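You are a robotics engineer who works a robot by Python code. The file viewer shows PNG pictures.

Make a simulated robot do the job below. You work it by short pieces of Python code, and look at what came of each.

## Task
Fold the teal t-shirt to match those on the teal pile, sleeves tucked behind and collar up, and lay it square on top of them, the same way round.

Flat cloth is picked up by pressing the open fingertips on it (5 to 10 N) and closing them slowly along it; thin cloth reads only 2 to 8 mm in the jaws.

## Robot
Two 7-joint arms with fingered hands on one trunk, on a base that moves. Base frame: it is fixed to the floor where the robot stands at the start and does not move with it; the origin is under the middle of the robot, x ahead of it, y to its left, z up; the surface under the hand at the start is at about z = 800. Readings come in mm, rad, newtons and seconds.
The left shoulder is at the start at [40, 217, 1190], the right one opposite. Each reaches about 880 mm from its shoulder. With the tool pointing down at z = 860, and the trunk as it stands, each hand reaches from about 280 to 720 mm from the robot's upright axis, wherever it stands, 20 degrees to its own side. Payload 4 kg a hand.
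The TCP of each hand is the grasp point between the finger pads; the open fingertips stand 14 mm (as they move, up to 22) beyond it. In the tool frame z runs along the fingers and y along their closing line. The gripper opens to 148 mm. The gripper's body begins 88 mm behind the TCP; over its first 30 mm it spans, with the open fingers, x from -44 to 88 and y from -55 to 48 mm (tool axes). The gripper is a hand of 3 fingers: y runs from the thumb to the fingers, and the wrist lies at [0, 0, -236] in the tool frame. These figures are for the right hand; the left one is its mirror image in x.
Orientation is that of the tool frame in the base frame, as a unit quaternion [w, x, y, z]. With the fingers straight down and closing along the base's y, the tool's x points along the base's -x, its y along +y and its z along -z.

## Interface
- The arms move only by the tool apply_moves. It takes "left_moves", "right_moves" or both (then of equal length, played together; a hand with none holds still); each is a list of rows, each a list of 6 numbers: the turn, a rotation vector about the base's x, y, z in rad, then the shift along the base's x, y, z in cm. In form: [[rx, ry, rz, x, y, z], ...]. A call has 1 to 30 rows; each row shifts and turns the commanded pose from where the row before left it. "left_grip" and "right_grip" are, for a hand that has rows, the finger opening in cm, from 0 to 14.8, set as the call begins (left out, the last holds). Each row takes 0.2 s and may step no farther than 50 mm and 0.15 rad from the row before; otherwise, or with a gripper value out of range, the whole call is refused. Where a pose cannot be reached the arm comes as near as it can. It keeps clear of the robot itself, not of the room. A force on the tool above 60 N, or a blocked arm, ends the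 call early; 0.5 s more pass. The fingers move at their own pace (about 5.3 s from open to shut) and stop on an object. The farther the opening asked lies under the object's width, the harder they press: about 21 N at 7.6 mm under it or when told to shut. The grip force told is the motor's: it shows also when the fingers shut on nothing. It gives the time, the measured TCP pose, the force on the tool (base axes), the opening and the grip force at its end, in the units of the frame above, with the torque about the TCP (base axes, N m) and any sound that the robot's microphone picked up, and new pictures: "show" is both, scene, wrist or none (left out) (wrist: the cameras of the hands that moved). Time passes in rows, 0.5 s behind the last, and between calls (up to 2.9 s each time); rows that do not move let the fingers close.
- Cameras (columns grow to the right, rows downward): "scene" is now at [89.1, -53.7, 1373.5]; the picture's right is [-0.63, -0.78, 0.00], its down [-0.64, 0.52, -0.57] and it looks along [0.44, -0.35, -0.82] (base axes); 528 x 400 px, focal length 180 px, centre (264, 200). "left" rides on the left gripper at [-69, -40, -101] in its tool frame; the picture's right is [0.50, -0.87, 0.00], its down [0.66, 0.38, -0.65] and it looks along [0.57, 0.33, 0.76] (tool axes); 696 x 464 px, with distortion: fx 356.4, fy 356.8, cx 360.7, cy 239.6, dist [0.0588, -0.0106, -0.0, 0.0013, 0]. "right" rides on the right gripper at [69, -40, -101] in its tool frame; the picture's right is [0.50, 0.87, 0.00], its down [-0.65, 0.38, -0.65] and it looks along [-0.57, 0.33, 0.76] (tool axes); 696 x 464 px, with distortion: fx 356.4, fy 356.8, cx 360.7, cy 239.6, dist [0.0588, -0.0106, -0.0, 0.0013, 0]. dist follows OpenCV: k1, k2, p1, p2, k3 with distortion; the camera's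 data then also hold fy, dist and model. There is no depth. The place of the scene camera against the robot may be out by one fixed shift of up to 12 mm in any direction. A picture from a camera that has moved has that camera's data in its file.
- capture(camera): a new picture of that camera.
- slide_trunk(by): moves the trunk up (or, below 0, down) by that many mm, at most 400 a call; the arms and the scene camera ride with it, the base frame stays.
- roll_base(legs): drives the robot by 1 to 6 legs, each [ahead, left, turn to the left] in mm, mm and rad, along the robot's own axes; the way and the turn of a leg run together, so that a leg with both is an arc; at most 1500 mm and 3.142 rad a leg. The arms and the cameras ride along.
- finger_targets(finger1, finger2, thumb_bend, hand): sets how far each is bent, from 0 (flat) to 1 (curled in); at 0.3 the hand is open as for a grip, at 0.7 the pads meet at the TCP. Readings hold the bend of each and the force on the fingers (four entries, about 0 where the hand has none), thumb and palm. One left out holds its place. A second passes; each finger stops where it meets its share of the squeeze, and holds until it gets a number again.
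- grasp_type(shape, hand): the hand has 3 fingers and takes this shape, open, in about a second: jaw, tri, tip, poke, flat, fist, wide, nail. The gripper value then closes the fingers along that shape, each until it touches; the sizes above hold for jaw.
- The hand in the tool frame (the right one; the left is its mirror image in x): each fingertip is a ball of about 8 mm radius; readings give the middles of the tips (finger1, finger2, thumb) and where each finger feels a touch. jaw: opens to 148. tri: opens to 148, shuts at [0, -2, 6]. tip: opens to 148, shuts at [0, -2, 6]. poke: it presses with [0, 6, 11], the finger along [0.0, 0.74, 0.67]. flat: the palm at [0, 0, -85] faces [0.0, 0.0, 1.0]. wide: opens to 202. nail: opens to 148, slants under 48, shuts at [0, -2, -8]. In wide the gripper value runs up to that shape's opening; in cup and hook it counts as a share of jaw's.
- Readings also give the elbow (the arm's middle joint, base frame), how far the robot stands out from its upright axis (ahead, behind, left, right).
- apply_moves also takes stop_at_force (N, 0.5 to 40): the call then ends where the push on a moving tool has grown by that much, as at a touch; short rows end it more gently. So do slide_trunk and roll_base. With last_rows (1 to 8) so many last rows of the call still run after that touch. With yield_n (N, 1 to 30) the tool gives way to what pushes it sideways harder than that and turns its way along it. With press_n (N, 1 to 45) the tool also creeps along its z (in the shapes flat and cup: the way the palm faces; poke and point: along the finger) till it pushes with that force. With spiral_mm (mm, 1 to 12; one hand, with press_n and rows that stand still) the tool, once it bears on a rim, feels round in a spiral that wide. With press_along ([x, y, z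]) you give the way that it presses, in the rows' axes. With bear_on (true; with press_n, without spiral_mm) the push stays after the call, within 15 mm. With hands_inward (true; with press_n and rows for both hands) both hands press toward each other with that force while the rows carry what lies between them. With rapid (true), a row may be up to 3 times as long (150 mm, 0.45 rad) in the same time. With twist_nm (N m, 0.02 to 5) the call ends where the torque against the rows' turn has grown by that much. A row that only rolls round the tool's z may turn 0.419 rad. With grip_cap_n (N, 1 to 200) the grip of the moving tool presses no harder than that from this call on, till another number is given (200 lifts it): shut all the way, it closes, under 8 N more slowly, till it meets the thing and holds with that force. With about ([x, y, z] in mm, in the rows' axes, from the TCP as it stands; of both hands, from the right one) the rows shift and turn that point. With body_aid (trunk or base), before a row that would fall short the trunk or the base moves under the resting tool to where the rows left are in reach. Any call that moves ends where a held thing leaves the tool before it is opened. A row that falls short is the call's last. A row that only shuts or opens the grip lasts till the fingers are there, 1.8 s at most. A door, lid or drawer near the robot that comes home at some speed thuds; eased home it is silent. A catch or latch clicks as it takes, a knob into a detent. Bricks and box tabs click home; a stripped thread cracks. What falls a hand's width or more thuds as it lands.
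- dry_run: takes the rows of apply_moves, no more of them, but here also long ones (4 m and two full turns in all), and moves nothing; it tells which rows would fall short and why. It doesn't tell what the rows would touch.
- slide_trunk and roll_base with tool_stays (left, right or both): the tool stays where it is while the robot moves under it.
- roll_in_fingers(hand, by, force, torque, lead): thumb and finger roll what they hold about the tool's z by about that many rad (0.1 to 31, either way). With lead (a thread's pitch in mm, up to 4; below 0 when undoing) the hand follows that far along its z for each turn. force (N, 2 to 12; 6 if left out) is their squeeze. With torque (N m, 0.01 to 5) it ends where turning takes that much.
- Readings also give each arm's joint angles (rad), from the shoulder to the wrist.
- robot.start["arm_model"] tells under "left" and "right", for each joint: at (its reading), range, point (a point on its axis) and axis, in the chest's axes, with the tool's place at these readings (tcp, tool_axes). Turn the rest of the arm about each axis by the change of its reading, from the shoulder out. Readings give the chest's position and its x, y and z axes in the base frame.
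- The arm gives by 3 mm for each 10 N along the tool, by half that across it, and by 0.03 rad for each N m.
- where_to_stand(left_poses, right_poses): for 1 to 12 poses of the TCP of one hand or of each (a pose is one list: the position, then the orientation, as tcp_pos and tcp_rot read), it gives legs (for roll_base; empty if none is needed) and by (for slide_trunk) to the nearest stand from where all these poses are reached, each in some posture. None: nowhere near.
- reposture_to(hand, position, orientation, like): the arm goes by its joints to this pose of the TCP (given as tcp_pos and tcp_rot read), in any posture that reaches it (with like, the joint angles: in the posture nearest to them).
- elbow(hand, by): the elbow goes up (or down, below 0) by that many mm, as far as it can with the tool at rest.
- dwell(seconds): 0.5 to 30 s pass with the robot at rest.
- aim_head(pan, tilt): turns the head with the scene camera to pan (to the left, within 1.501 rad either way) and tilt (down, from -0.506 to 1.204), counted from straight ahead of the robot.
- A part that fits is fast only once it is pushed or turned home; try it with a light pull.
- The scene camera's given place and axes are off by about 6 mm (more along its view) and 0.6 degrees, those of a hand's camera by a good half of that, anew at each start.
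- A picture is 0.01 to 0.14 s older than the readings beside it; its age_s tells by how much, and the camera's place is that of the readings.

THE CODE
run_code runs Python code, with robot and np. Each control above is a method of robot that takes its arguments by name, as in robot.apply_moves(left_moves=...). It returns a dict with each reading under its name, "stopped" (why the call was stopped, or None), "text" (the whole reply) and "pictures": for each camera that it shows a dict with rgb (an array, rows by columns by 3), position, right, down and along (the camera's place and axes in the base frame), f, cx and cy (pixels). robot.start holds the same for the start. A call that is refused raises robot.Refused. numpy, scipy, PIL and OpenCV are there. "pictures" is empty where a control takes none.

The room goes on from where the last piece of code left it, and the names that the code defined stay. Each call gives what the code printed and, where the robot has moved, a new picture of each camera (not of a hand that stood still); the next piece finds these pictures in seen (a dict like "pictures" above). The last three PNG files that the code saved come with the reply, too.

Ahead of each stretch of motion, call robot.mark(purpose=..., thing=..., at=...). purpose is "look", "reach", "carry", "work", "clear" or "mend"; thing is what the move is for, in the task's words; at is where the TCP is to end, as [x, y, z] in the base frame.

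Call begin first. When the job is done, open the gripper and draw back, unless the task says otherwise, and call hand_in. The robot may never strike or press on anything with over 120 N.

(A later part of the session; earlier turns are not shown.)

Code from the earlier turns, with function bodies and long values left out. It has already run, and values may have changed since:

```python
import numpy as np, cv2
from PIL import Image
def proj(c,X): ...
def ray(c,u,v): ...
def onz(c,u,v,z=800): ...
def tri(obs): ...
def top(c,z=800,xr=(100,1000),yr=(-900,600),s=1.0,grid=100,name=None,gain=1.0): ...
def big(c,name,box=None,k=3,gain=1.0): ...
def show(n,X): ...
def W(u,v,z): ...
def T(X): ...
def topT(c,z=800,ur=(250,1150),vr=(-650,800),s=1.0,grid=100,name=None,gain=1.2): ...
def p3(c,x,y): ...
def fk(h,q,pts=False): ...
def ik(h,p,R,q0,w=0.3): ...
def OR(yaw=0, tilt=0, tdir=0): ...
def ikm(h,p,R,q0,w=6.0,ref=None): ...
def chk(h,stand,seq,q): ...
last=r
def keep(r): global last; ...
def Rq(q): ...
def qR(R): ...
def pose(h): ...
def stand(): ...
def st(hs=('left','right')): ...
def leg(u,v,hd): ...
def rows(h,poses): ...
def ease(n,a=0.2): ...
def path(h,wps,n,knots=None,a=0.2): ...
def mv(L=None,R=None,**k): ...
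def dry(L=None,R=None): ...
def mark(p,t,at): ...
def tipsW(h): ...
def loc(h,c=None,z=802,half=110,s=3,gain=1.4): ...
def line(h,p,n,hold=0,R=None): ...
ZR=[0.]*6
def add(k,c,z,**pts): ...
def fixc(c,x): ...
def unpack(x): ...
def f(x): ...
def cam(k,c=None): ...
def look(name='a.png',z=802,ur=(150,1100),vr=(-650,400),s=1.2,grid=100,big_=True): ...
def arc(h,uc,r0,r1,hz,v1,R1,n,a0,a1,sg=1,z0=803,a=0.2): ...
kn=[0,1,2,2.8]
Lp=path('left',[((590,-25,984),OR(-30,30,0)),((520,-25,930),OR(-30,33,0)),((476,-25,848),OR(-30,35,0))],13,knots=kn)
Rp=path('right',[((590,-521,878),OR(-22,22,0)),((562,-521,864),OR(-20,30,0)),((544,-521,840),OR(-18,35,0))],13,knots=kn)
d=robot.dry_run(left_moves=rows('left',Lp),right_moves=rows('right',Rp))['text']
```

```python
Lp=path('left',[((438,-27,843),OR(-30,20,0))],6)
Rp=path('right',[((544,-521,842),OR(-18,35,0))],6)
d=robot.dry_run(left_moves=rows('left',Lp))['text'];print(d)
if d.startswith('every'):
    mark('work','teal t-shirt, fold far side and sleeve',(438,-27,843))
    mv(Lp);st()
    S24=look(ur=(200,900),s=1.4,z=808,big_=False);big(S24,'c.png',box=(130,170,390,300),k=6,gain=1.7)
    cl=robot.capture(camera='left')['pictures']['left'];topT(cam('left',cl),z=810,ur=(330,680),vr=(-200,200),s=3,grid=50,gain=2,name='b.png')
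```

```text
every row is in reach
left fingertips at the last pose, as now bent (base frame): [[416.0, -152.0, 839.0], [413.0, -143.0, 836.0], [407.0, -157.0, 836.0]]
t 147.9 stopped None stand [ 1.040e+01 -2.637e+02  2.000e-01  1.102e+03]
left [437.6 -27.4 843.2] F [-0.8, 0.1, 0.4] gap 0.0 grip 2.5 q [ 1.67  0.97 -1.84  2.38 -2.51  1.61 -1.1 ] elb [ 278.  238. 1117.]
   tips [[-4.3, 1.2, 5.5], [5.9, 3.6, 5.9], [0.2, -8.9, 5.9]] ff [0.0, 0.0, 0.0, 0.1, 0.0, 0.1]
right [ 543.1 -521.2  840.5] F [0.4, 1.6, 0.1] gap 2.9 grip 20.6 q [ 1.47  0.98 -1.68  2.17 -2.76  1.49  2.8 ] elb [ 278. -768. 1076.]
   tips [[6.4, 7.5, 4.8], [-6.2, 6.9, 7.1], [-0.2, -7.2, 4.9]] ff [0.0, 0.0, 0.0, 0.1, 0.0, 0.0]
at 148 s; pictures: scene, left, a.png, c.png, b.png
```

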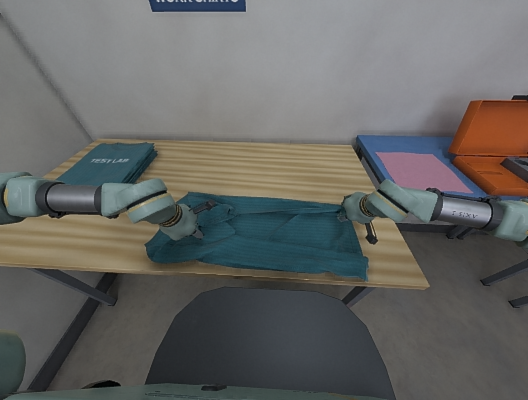

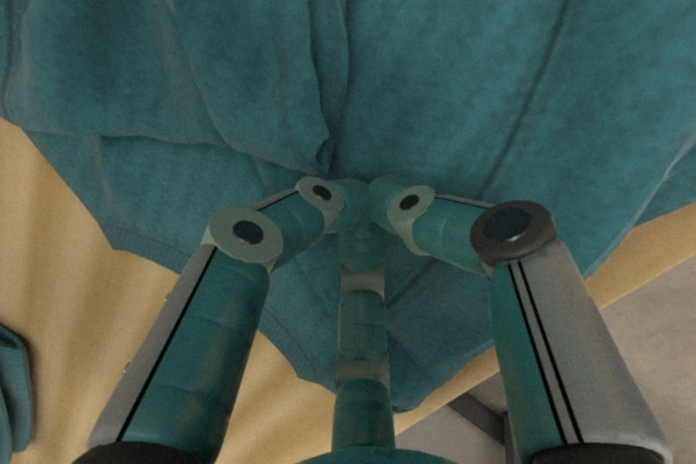

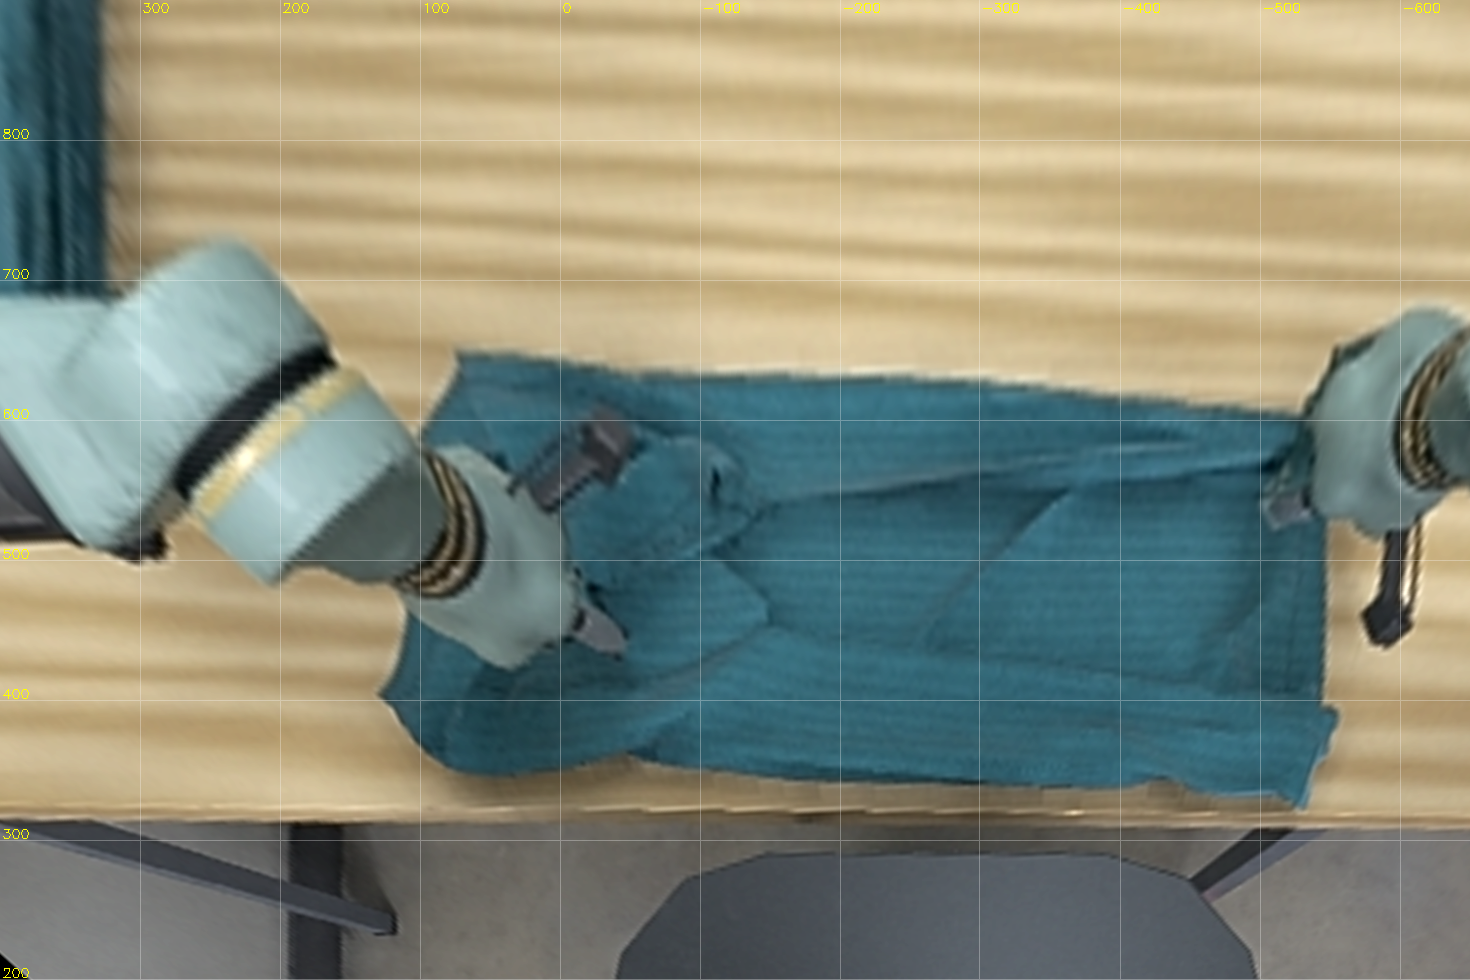

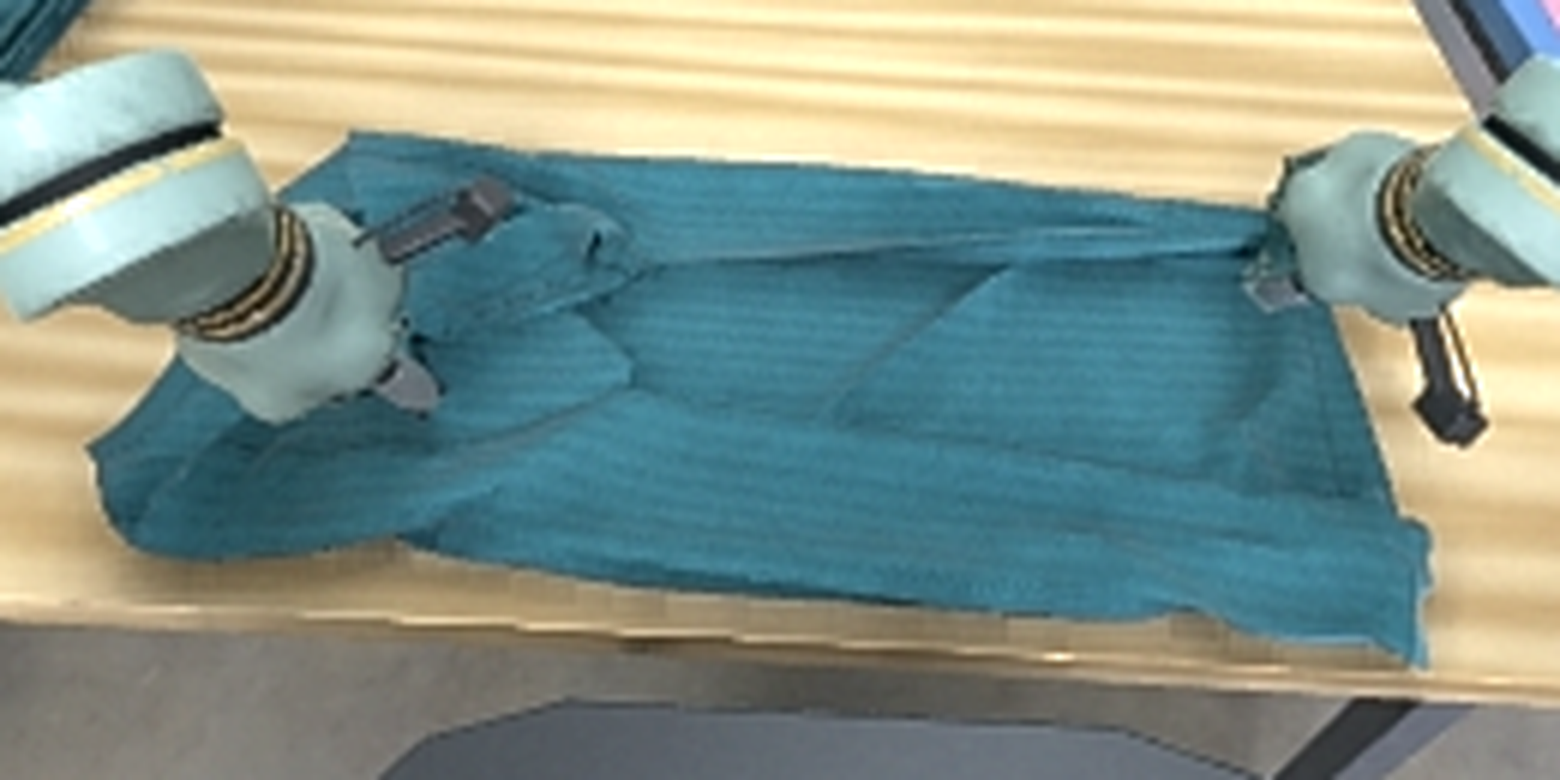

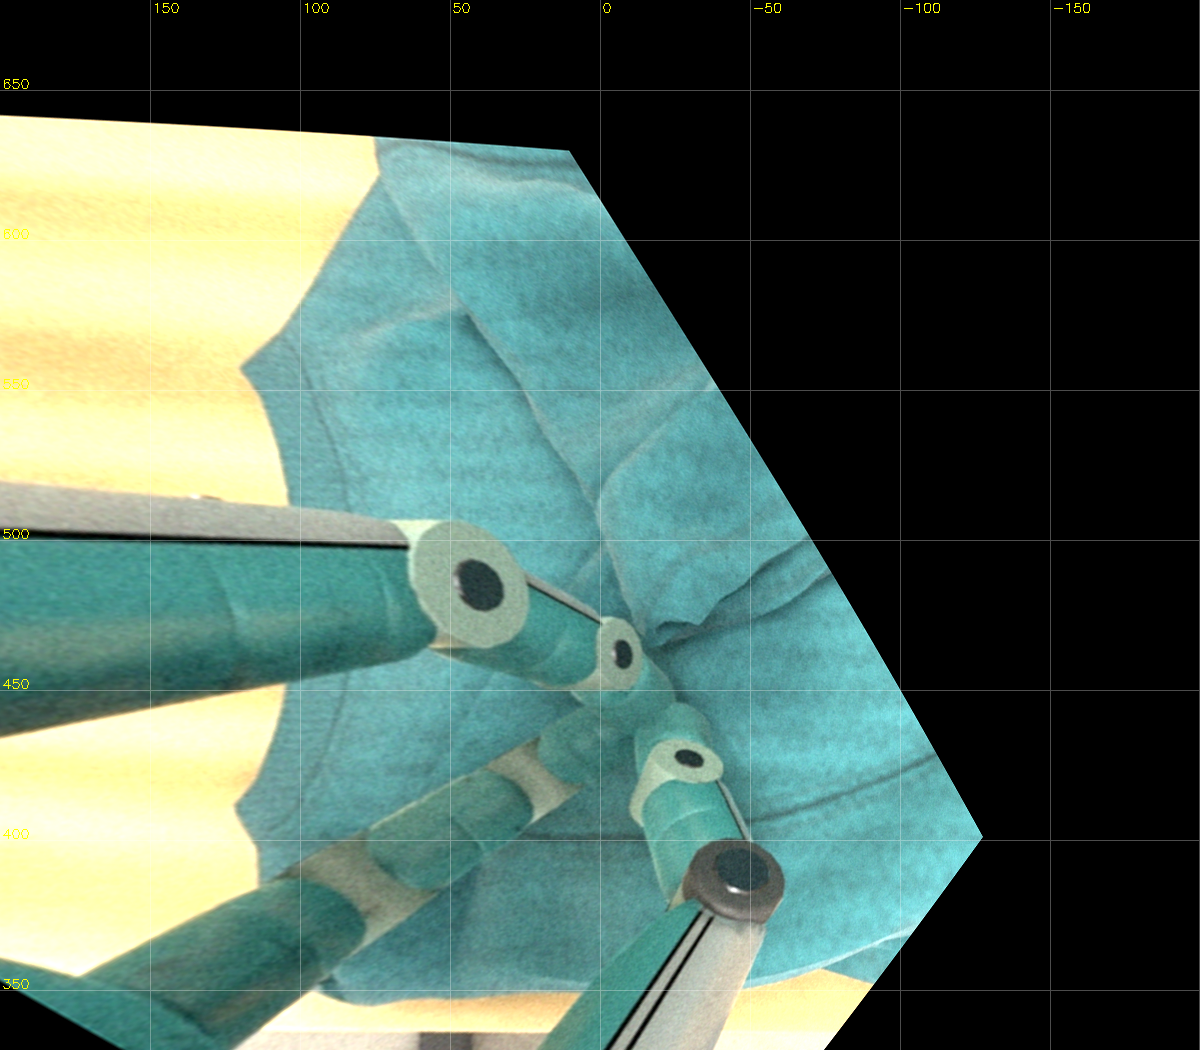

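```python
mark('mend','teal t-shirt, pinch far sleeve',(503,-32,823))
mv(L=path('left',[((480,-30,858),OR(10,6,0)),((503,-32,848),OR(30)),((503,-32,832),None)],10,knots=[0,2,3,3.8]),left_grip=3.4);st(['left'])
cl=robot.capture(camera='left')['pictures']['left'];Image.fromarray(loc('left',cam('left',cl),z=812,gain=2,half=100,s=5)).save('a.png')
S25=look('b.png',ur=(200,900),s=1.4,z=808,big_=False)
```

```text
Traceback (most recent call last):
  File "code52", line 3, in <module>
    mv(L=path('left',[((480,-30,858),OR(10,6,0)),((503,-32,848),OR(30)),((503,-32,832),None)],10,knots=[0,2,3,3.8]),left_grip=3.4);st(['left'])
    ~~^^^^^^^^^^^^^^^^^^^^^^^^^^^^^^^^^^^^^^^^^^^^^^^^^^^^^^^^^^^^^^^^^^^^^^^^^^^^^^^^^^^^^^^^^^^^^^^^^^^^^^^^^^^^^^^^^^^^^^^^^^^^
  File "code8", line 40, in mv
    return keep(robot.apply_moves(**k))
                ~~~~~~~~~~~~~~~~~^^^^^
Refused: row 3 steps farther than a row can; nothing moved
at 148 s; pictures: scene
```

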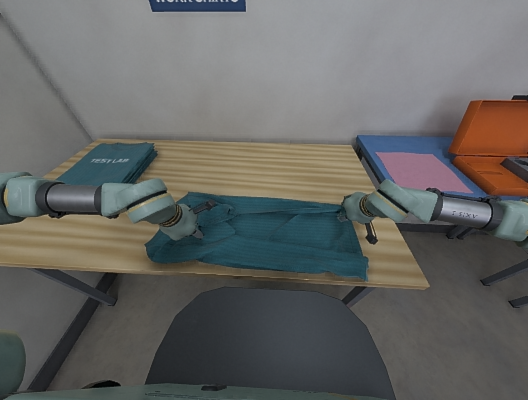

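```python
mv(L=path('left',[((480,-30,858),OR(10,6,0)),((503,-32,848),OR(30)),((503,-32,834),None)],14,knots=[0,2,3,3.8]),left_grip=3.4);st(['left'])
cl=robot.capture(camera='left')['pictures']['left'];Image.fromarray(loc('left',cam('left',cl),z=812,gain=2,half=100,s=5)).save('a.png')
S25=look('b.png',ur=(200,900),s=1.4,z=808,big_=False)
```

```text
t 151.1 stopped None stand [ 1.040e+01 -2.637e+02  2.000e-01  1.102e+03]
left [503.4 -31.9 833.9] F [0.4, 0.4, 0.2] gap 34.4 grip 0.0 q [ 1.56  0.78 -1.65  1.8  -2.16  1.79 -0.59] elb [ 329.  188. 1097.]
   tips [[-22.1, 13.5, 6.4], [21.9, 13.8, 5.5], [0.3, -25.6, 5.5]] ff [0.0, 0.0, 0.1, 0.0, 0.0, 0.0]
at 151 s; pictures: scene, left, a.png, b.png
```

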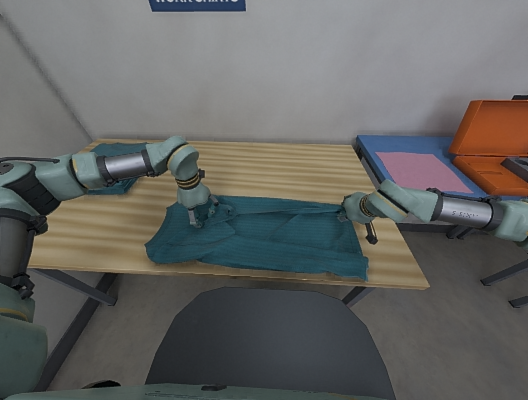

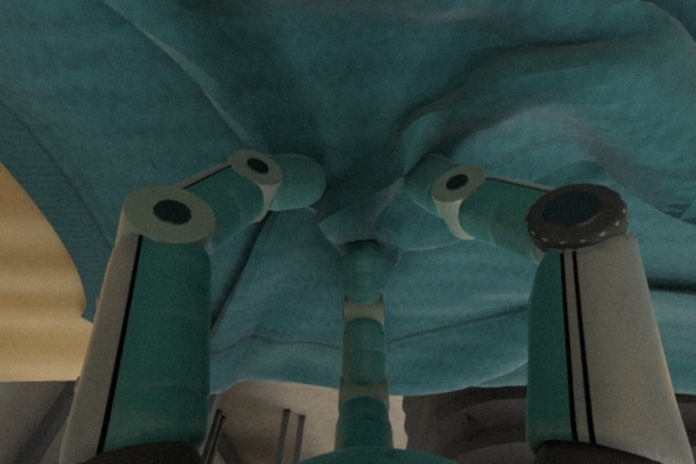

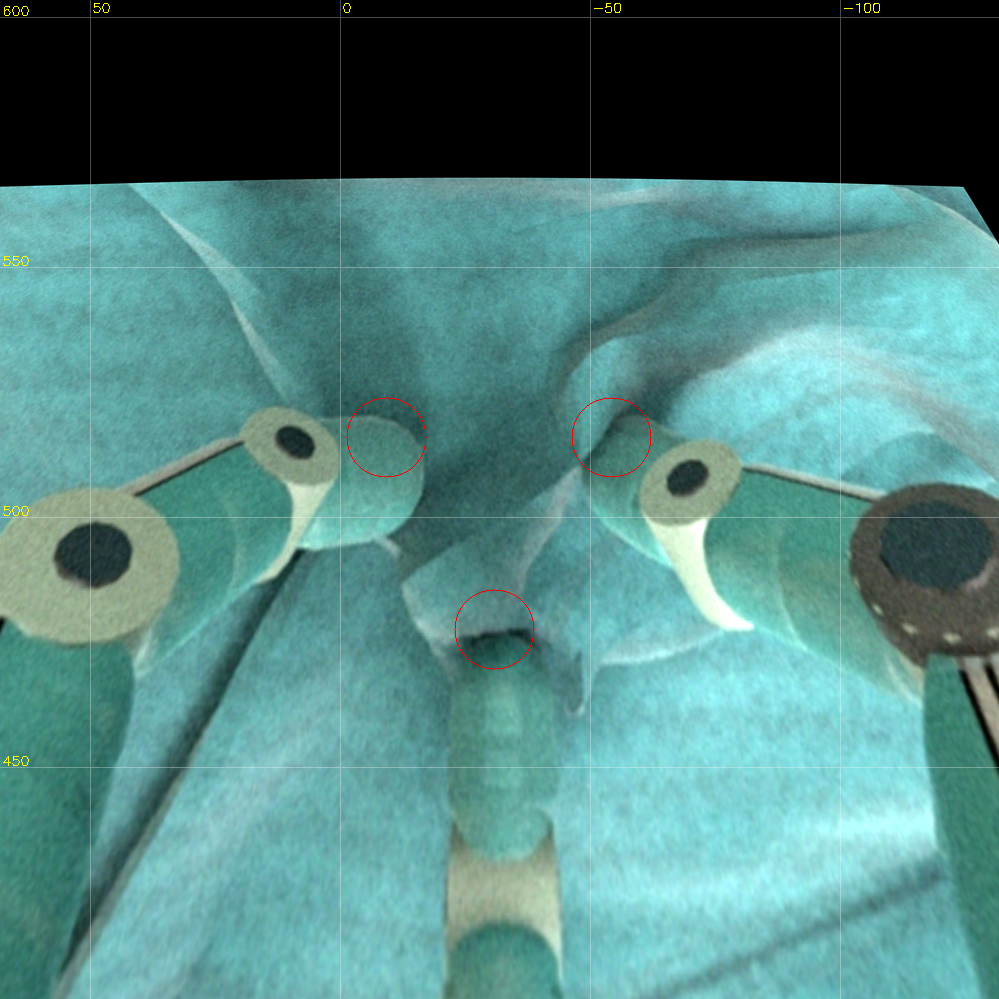

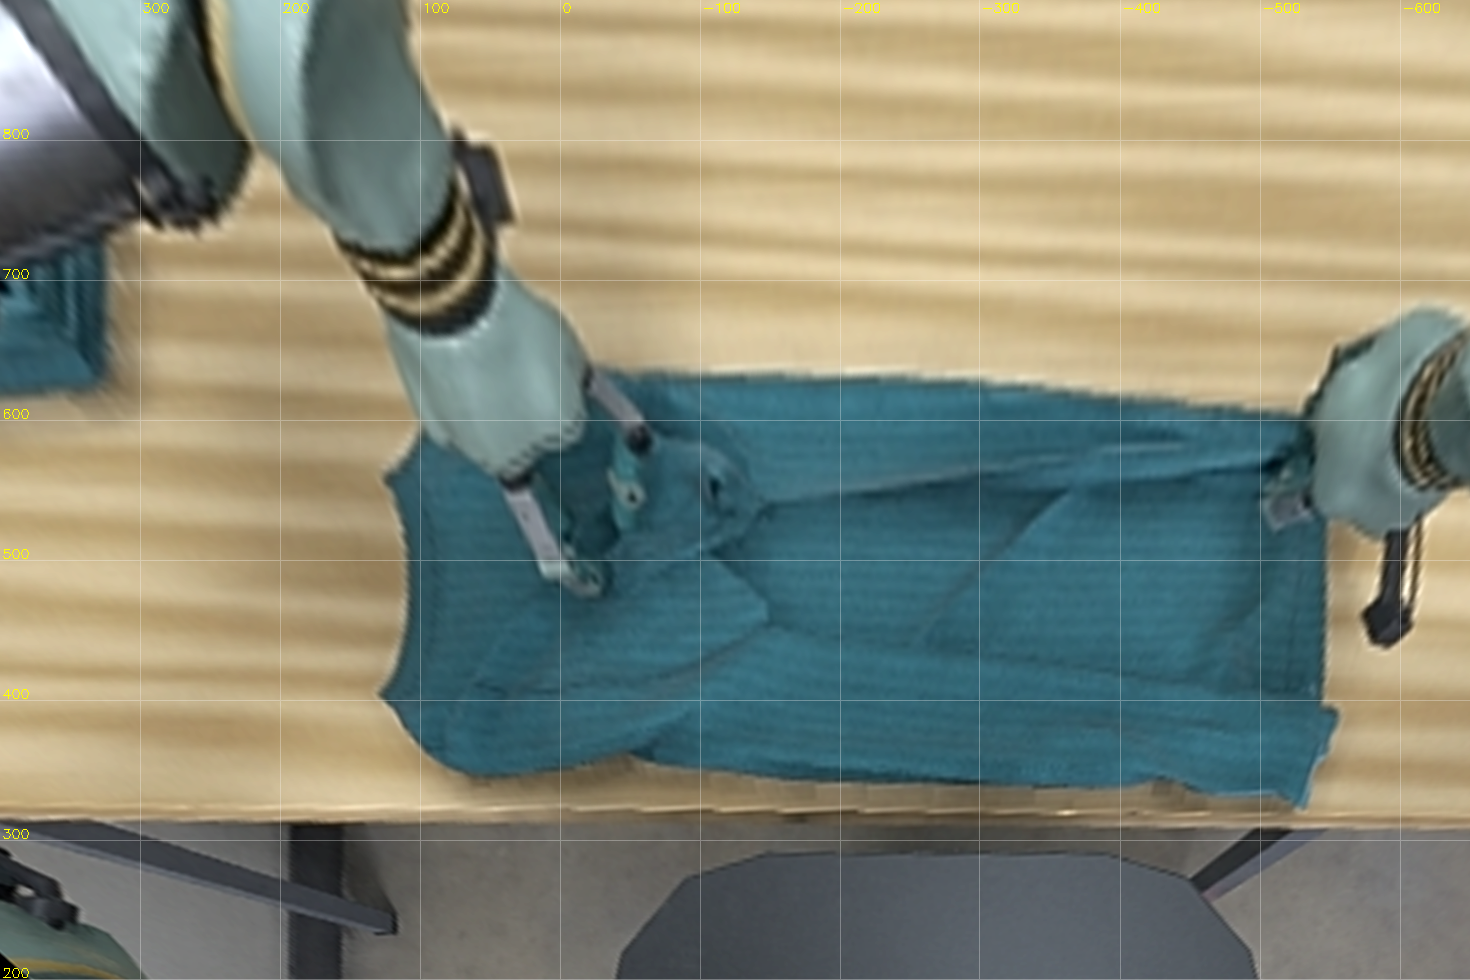

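```python
mv(L=line('left',(503,-32,823.5),3));st(['left'])
keep(robot.apply_moves(left_moves=[ZR]*7,left_grip=0));st(['left'])
mark('work','teal t-shirt, fold far side and sleeve',(448,-36,845))
mv(L=path('left',[((496,-32,846),None),((448,-36,846),None)],8));st(['left'])
S26=look(ur=(200,900),s=1.4,z=808,big_=False);big(S26,'c.png',box=(130,170,390,300),k=6,gain=1.7)
```

```text
t 153.0 stopped None stand [ 1.040e+01 -2.637e+02  2.000e-01  1.102e+03]
left [502.5 -31.9 823.3] F [0.1, -0.4, 1.6] gap 33.4 grip 0.0 q [ 1.54  0.78 -1.66  1.8  -2.17  1.77 -0.58] elb [ 329.  188. 1091.]
   tips [[-22.1, 13.5, 6.4], [21.2, 12.4, 6.2], [0.4, -25.2, 5.7]] ff [0.1, 0.0, 0.0, 0.1, 0.0, 0.0]
t 156.2 stopped None stand [ 1.040e+01 -2.637e+02  2.000e-01  1.102e+03]
left [502.7 -32.  824. ] F [0.9, -0.3, 3.0] gap 0.0 grip 21.0 q [ 1.54  0.78 -1.66  1.8  -2.17  1.78 -0.58] elb [ 329.  188. 1091.]
   tips [[-8.1, 6.6, 7.6], [7.1, 4.4, 7.2], [0.1, -7.1, 6.5]] ff [0.0, 0.1, 0.1, 0.0, 0.1, 0.0]
t 158.5 stopped None stand [ 1.040e+01 -2.637e+02  2.000e-01  1.102e+03]
left [448.  -35.5 844.9] F [0.9, -0.4, -0.2] gap 0.0 grip 20.9 q [ 1.57  0.86 -1.64  2.04 -2.18  1.83 -0.45] elb [ 310.  209. 1100.]
   tips [[-8.1, 6.6, 7.6], [7.1, 4.4, 7.2], [0.1, -7.1, 6.5]] ff [0.0, 0.0, 0.0, 0.0, 0.0, 0.0]
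at 159 s; pictures: scene, left, a.png, c.png
```

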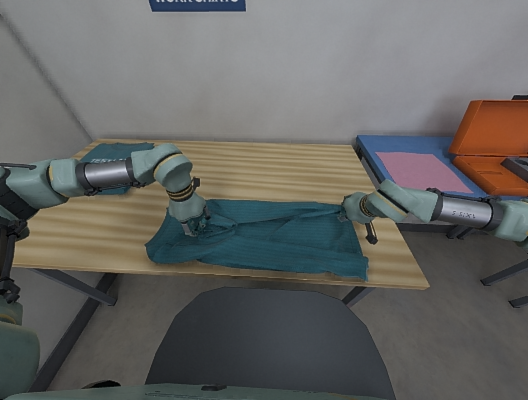

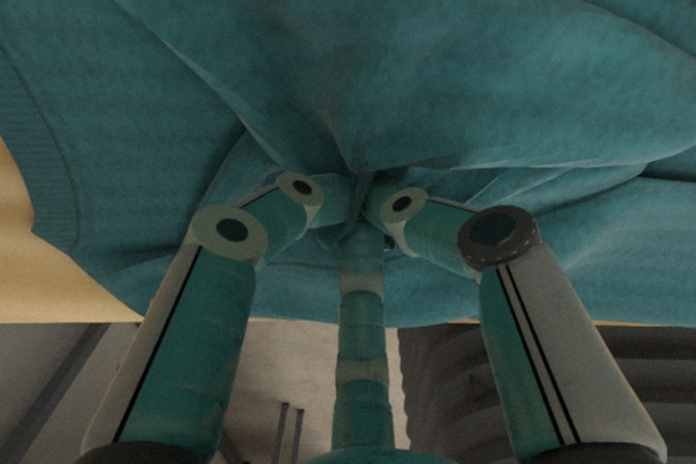

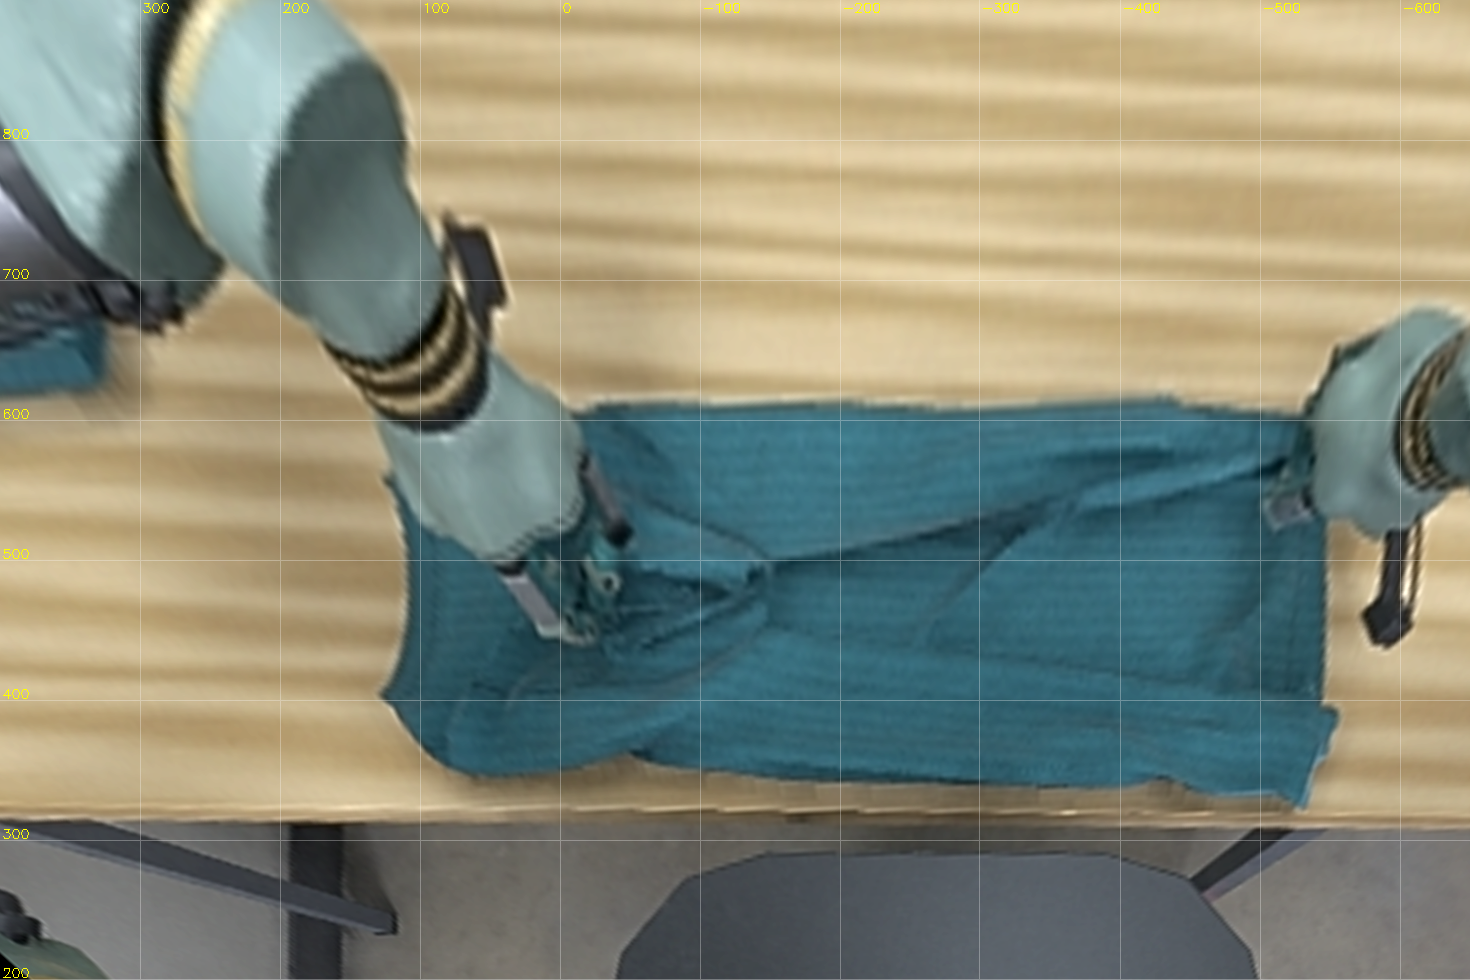

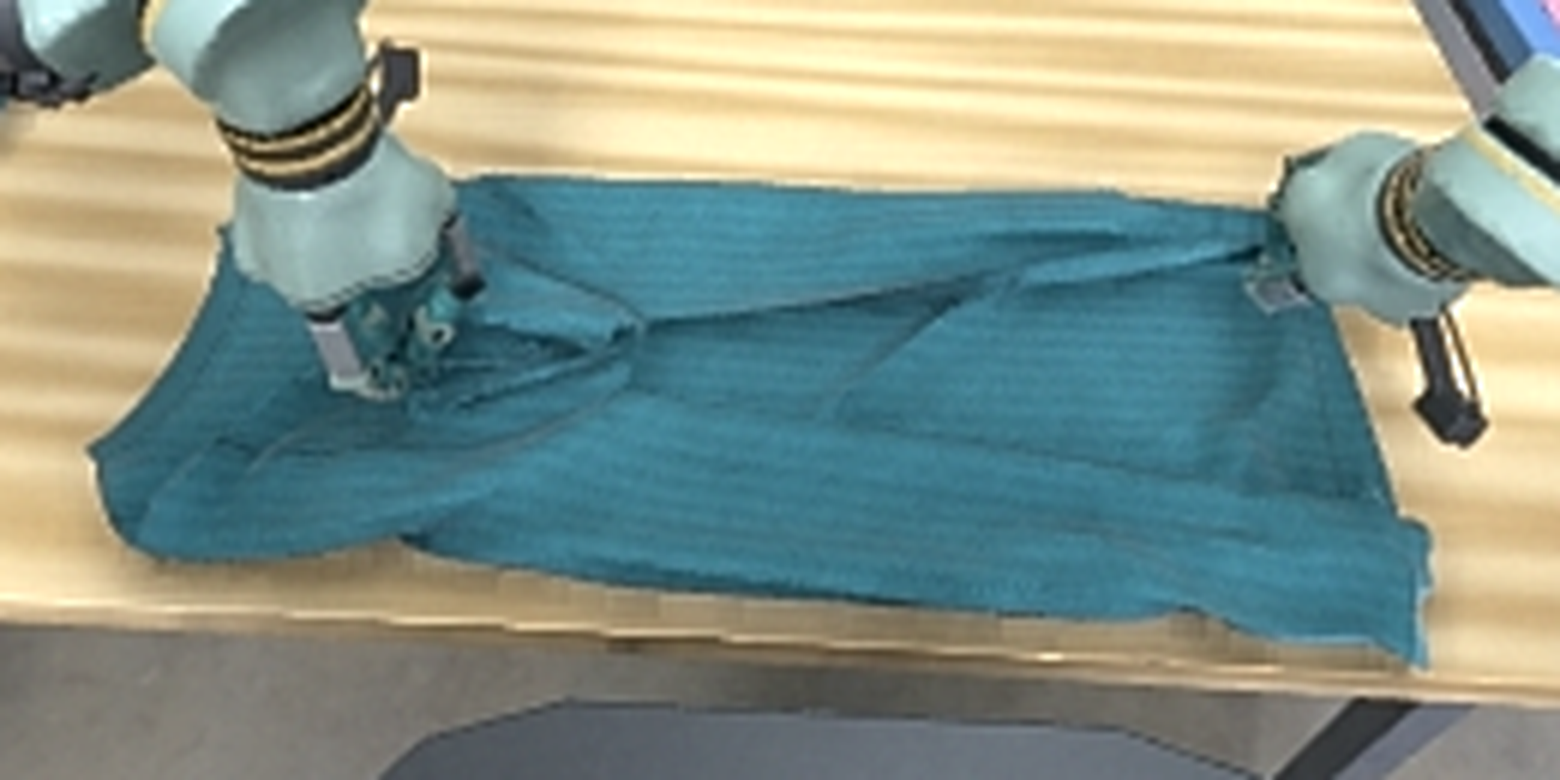

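```python
mark('clear','teal t-shirt, far side',(450,-20,900))
mv(L=line('left',(453,-36,827),3),R=line('right',(541,-522,840),3));st(['left'])
pl,pr=pose('left'),pose('right')
Lp=[pl]*6+path('left',[((453,-35,860),None),((456,-20,900),OR(20))],7)
Rp=[pr]*4+path('right',[((510,-523,840),OR(-18,28,0)),((480,-520,856),OR(-14,16,0)),((455,-505,900),OR(-8,6,0))],9)
mv(Lp,Rp,left_grip=3.4,right_grip=3.4);st()
S27=look(ur=(200,900),s=1.4,z=808,big_=False);big(S27,'c.png',box=(130,170,390,300),k=6,gain=1.7)
```

```text
t 159.7 stopped None stand [ 1.040e+01 -2.637e+02  2.000e-01  1.102e+03]
left [452.7 -36.3 827.6] F [-0.1, -0.3, 0.3] gap 0.0 grip 20.5 q [ 1.53  0.85 -1.65  2.01 -2.2   1.8  -0.44] elb [ 313.  206. 1091.]
   tips [[-8.1, 6.6, 7.6], [7.1, 4.4, 7.2], [0.1, -7.1, 6.5]] ff [0.0, 0.1, 0.1, 0.0, 0.0, 0.0]
t 163.5 stopped None stand [ 1.0400e+01 -2.6370e+02  2.0000e-01  1.1001e+03]
left [455.8 -19.9 898.9] F [0.1, -0.2, -0.1] gap 36.5 grip 0.0 q [ 1.71  0.88 -1.64  2.   -2.09  1.91 -0.72] elb [ 301.  215. 1135.]
   tips [[-21.0, 13.2, 6.6], [21.9, 13.1, 6.5], [0.0, -25.3, 5.1]] ff [0.1, 0.0, 0.0, 0.0, 0.0, 0.0]
right [ 455.6 -504.9  900.1] F [0.2, 0.2, -0.5] gap 35.0 grip 0.1 q [ 1.75  0.92 -1.69  2.11 -2.13  1.81  2.34] elb [ 296. -752. 1142.]
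   tips [[22.1, 12.6, 5.5], [-22.0, 13.1, 5.9], [0.5, -24.9, 6.0]] ff [0.0, 0.0, 0.1, 0.1, 0.0, 0.0]
at 164 s; pictures: scene, right, left, a.png, c.png
```

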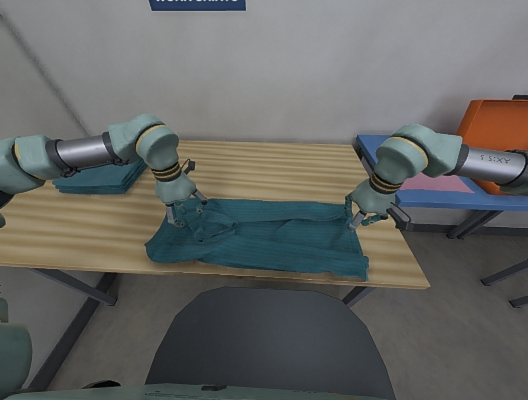

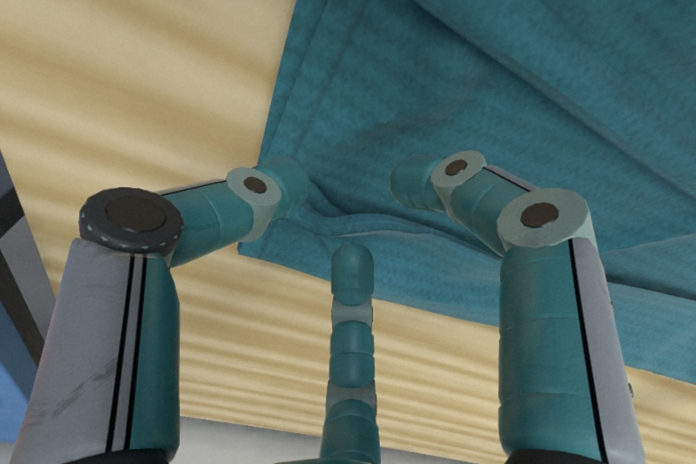

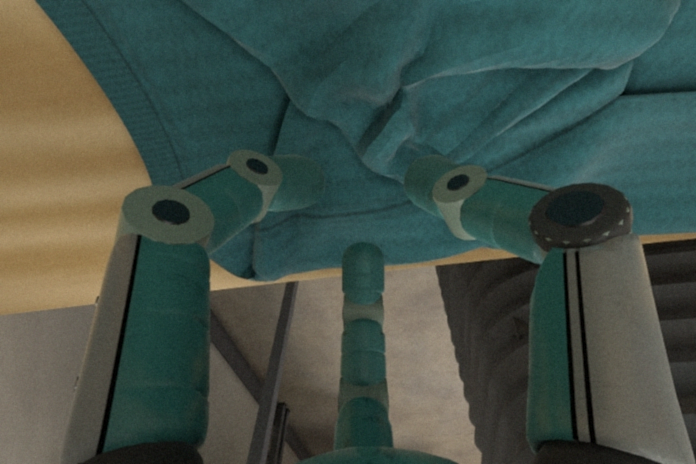

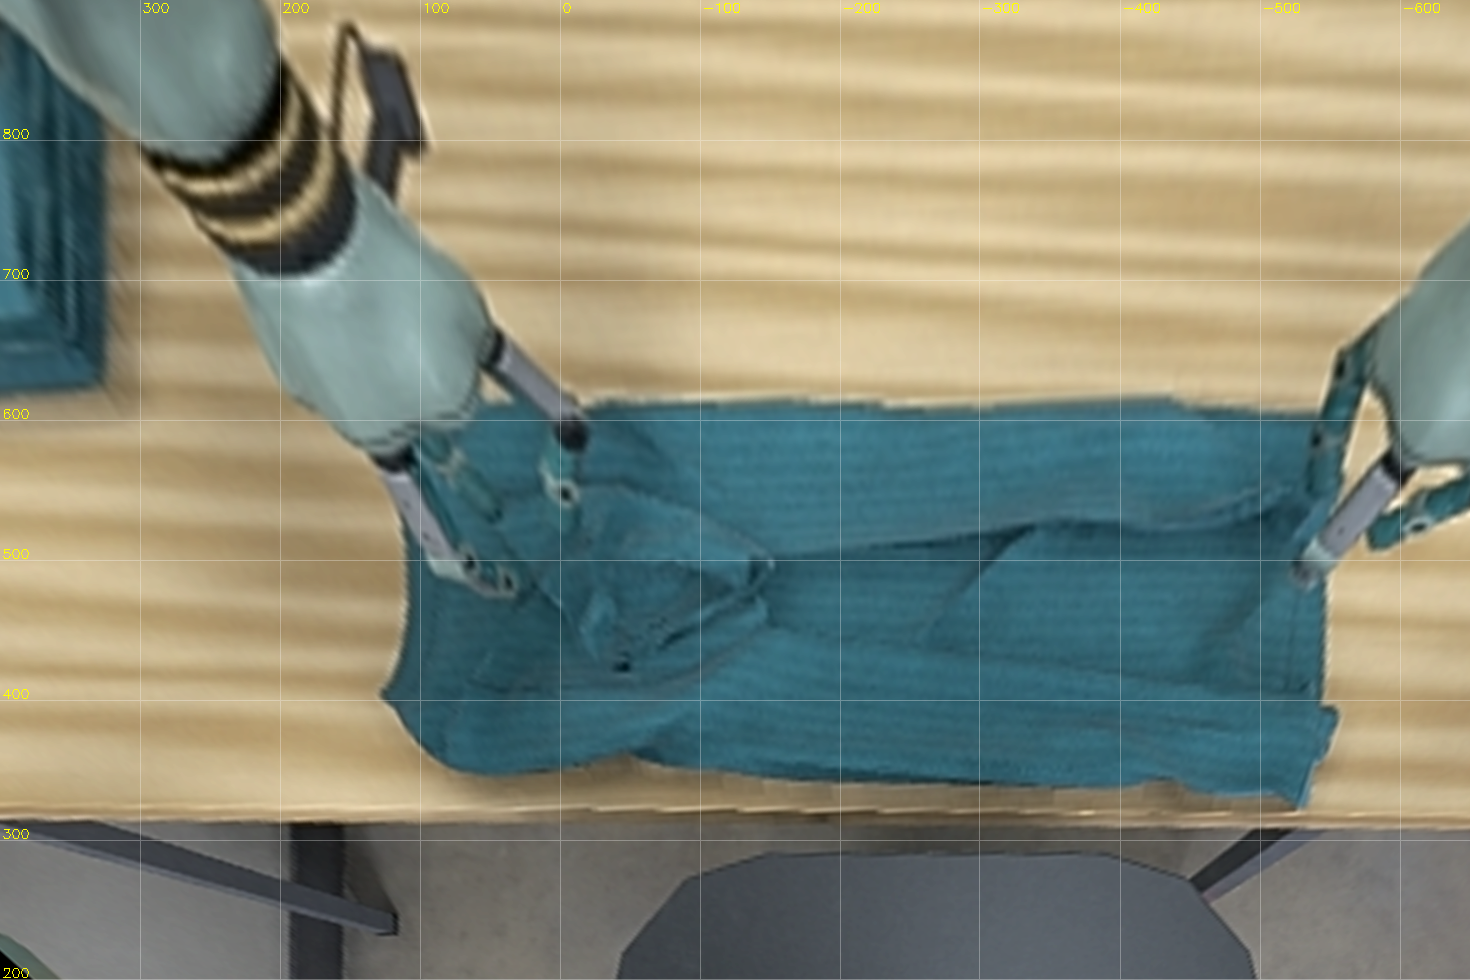

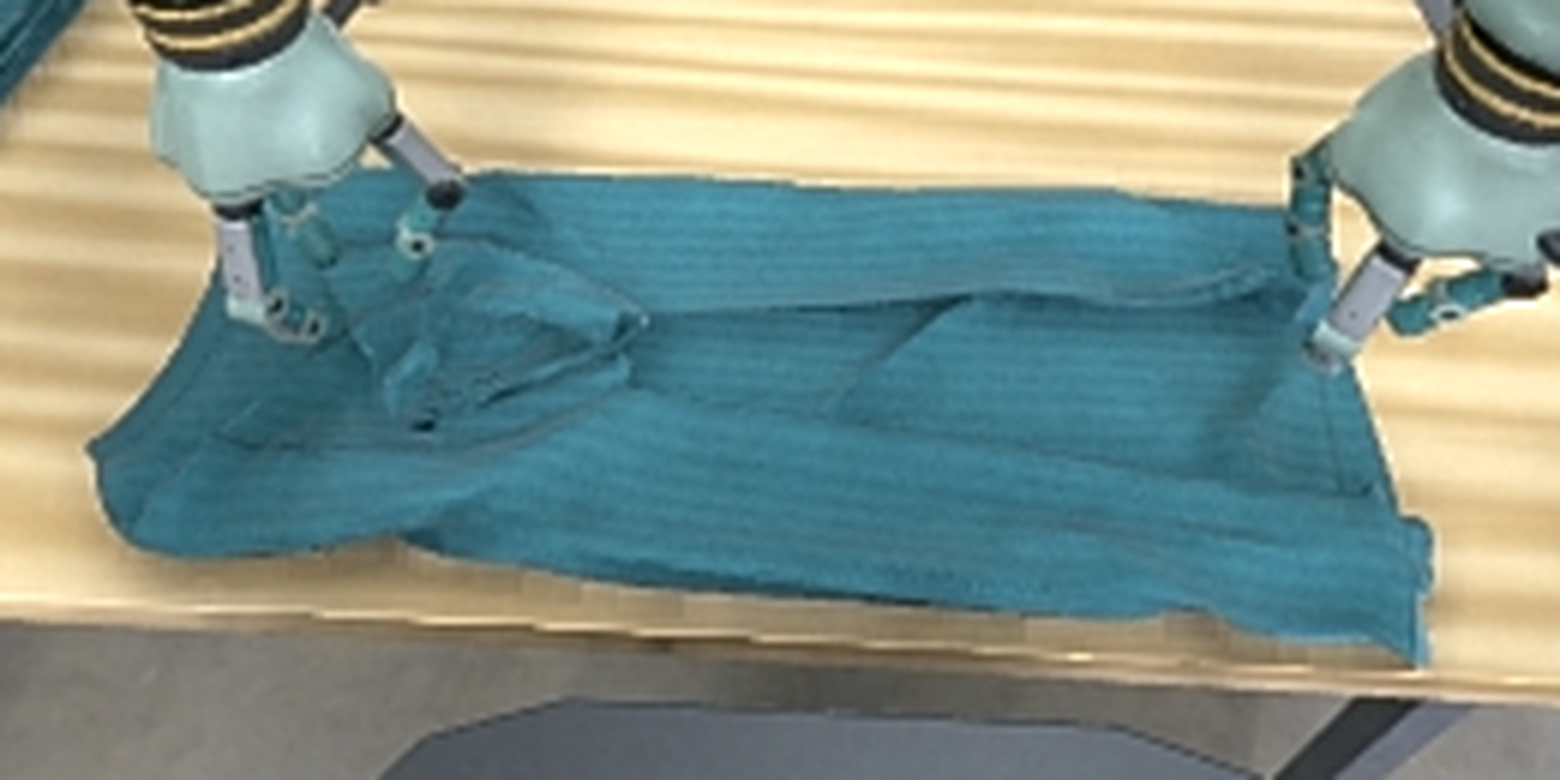

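```python
ql=np.array(last['left_joint angles']);qr=np.array(last['right_joint angles'])
s1=(10,30,-10,1100);s2=(10,-430,-10,1100)
for ps in (60,0):
    print('yaw',ps)
    a=chk('left',s1,[((588,75,820),OR(ps)),((588,0,925),OR(ps,15,90))],ql)
    b=chk('right',s1,[((385,88,820),OR(ps)),((385,10,925),OR(ps,15,90))],qr)
    a=chk('left',s2,[((580,-480,865),OR(ps,30,90)),((580,-480,865),OR(ps,45,90)),((575,-510,825),OR(ps))],a)
    b=chk('right',s2,[((375,-470,865),OR(ps,30,90)),((375,-470,865),OR(ps,50,90)),((370,-510,825),OR(ps))],b)
```

```text
yaw 60
left (588, 75, 820) [ 1.62  0.44 -1.82  1.4  -1.97  1.62  0.11] err 0.0 elbow [ 443.  307. 1112.]
left (588, 0, 925) [ 1.84  0.05 -1.97  1.04 -1.92  1.99 -0.1 ] err 0.1 elbow [ 431.  168. 1188.]
right (385, 88, 820) [ 1.68 -0.12 -1.84  1.72 -1.94  1.51  1.72] err 0.1 elbow [ 372. -180. 1135.]
right (385, 10, 925) [ 1.76  0.3  -1.63  2.   -1.81  1.46  1.61] err 0.0 elbow [ 340. -326. 1169.]
left (580, -480, 865) [ 1.69 -0.22 -2.13  0.71 -2.08  2.17 -0.28] err 0.2 elbow [ 410. -384. 1128.]
left (580, -480, 865) [ 1.53 -0.38 -2.02  0.39 -2.72  2.57 -0.72] err 10.5 elbow [ 378. -436. 1077.]
left (575, -510, 825) [ 1.5  -0.33 -1.82  0.05 -2.04  2.06 -0.65] err 46.7 elbow [ 387. -423. 1070.]
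right (375, -470, 865) [ 1.46  0.52 -1.55  2.12 -1.93  1.26  1.58] err 0.1 elbow [ 305. -858. 1067.]
right (375, -470, 865) [ 1.2   0.68 -1.38  2.11 -1.75  1.01  1.35] err 0.0 elbow [ 251. -900.  997.]
right (370, -510, 825) [ 1.67  0.27 -1.83  2.06 -2.05  1.57  1.66] err 0.1 elbow [ 348. -779. 1132.]
yaw 0
left (588, 75, 820) [ 1.62  0.44 -1.82  1.4  -1.97  1.62 -0.93] err 0.0 elbow [ 443.  307. 1112.]
left (588, 0, 925) [ 1.84  0.05 -1.97  1.04 -1.91  1.99 -1.15] err 0.1 elbow [ 431.  168. 1189.]
right (385, 88, 820) [ 1.52 -0.09 -1.67  1.72 -2.19  1.79  2.65] err 0.2 elbow [ 374. -190. 1081.]
right (385, 10, 925) [ 1.59  0.29 -1.42  2.   -2.01  1.73  2.58] err 0.2 elbow [ 347. -325. 1113.]
left (580, -480, 865) [ 1.69 -0.22 -2.13  0.71 -2.07  2.17 -1.32] err 0.2 elbow [ 410. -384. 1128.]
left (580, -480, 865) [ 1.53 -0.38 -2.02  0.39 -2.71  2.57 -1.76] err 10.6 elbow [ 378. -436. 1077.]
left (575, -510, 825) [ 1.5  -0.33 -1.82  0.05 -2.04  2.06 -1.7 ] err 46.7 elbow [ 387. -423. 1070.]
right (375, -470, 865) [ 1.22  0.49 -1.25  2.12 -2.14  1.6   2.48] err 0.2 elbow [ 297. -846.  996.]
right (375, -470, 865) [ 0.97  0.62 -1.08  2.11 -1.93  1.3   2.32] err 0.1 elbow [ 238. -881.  938.]
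right (370, -510, 825) [ 1.51  0.3  -1.64  2.06 -2.24  1.84  2.58] err 0.2 elbow [ 345. -788. 1078.]
at 164 s; pictures: none, as the robot has not moved
```

```python
mark('reach','teal t-shirt, shoulders',(385,88,860))
keep(robot.roll_base(legs=[leg(10,20,-12)]));st()
S28=look(ur=(250,750),vr=(-600,250),s=1.8,z=808,big_=False)
```

```text
t 166.0 stopped None stand [  10.2   29.4  -11.8 1100.1]
left [497.2 175.2 899.1] F [0.2, -0.2, -0.4] gap 36.5 grip 0.0 q [ 1.72  0.88 -1.64  2.   -2.09  1.91 -0.72] elb [ 394.  437. 1135.]
   tips [[-21.0, 13.2, 6.6], [21.9, 13.1, 6.5], [0.0, -25.3, 5.1]] ff [0.0, 0.1, 0.0, 0.0, 0.0, 0.0]
right [ 396.5 -299.3  900.4] F [0.0, 0.2, -0.1] gap 35.0 grip 0.1 q [ 1.75  0.91 -1.69  2.11 -2.13  1.81  2.34] elb [ 189. -508. 1142.]
   tips [[22.1, 12.6, 5.5], [-22.0, 13.1, 5.9], [0.5, -24.9, 6.0]] ff [0.0, 0.0, 0.0, 0.2, 0.1, 0.0]
at 166 s; pictures: scene, right, left, a.png
```

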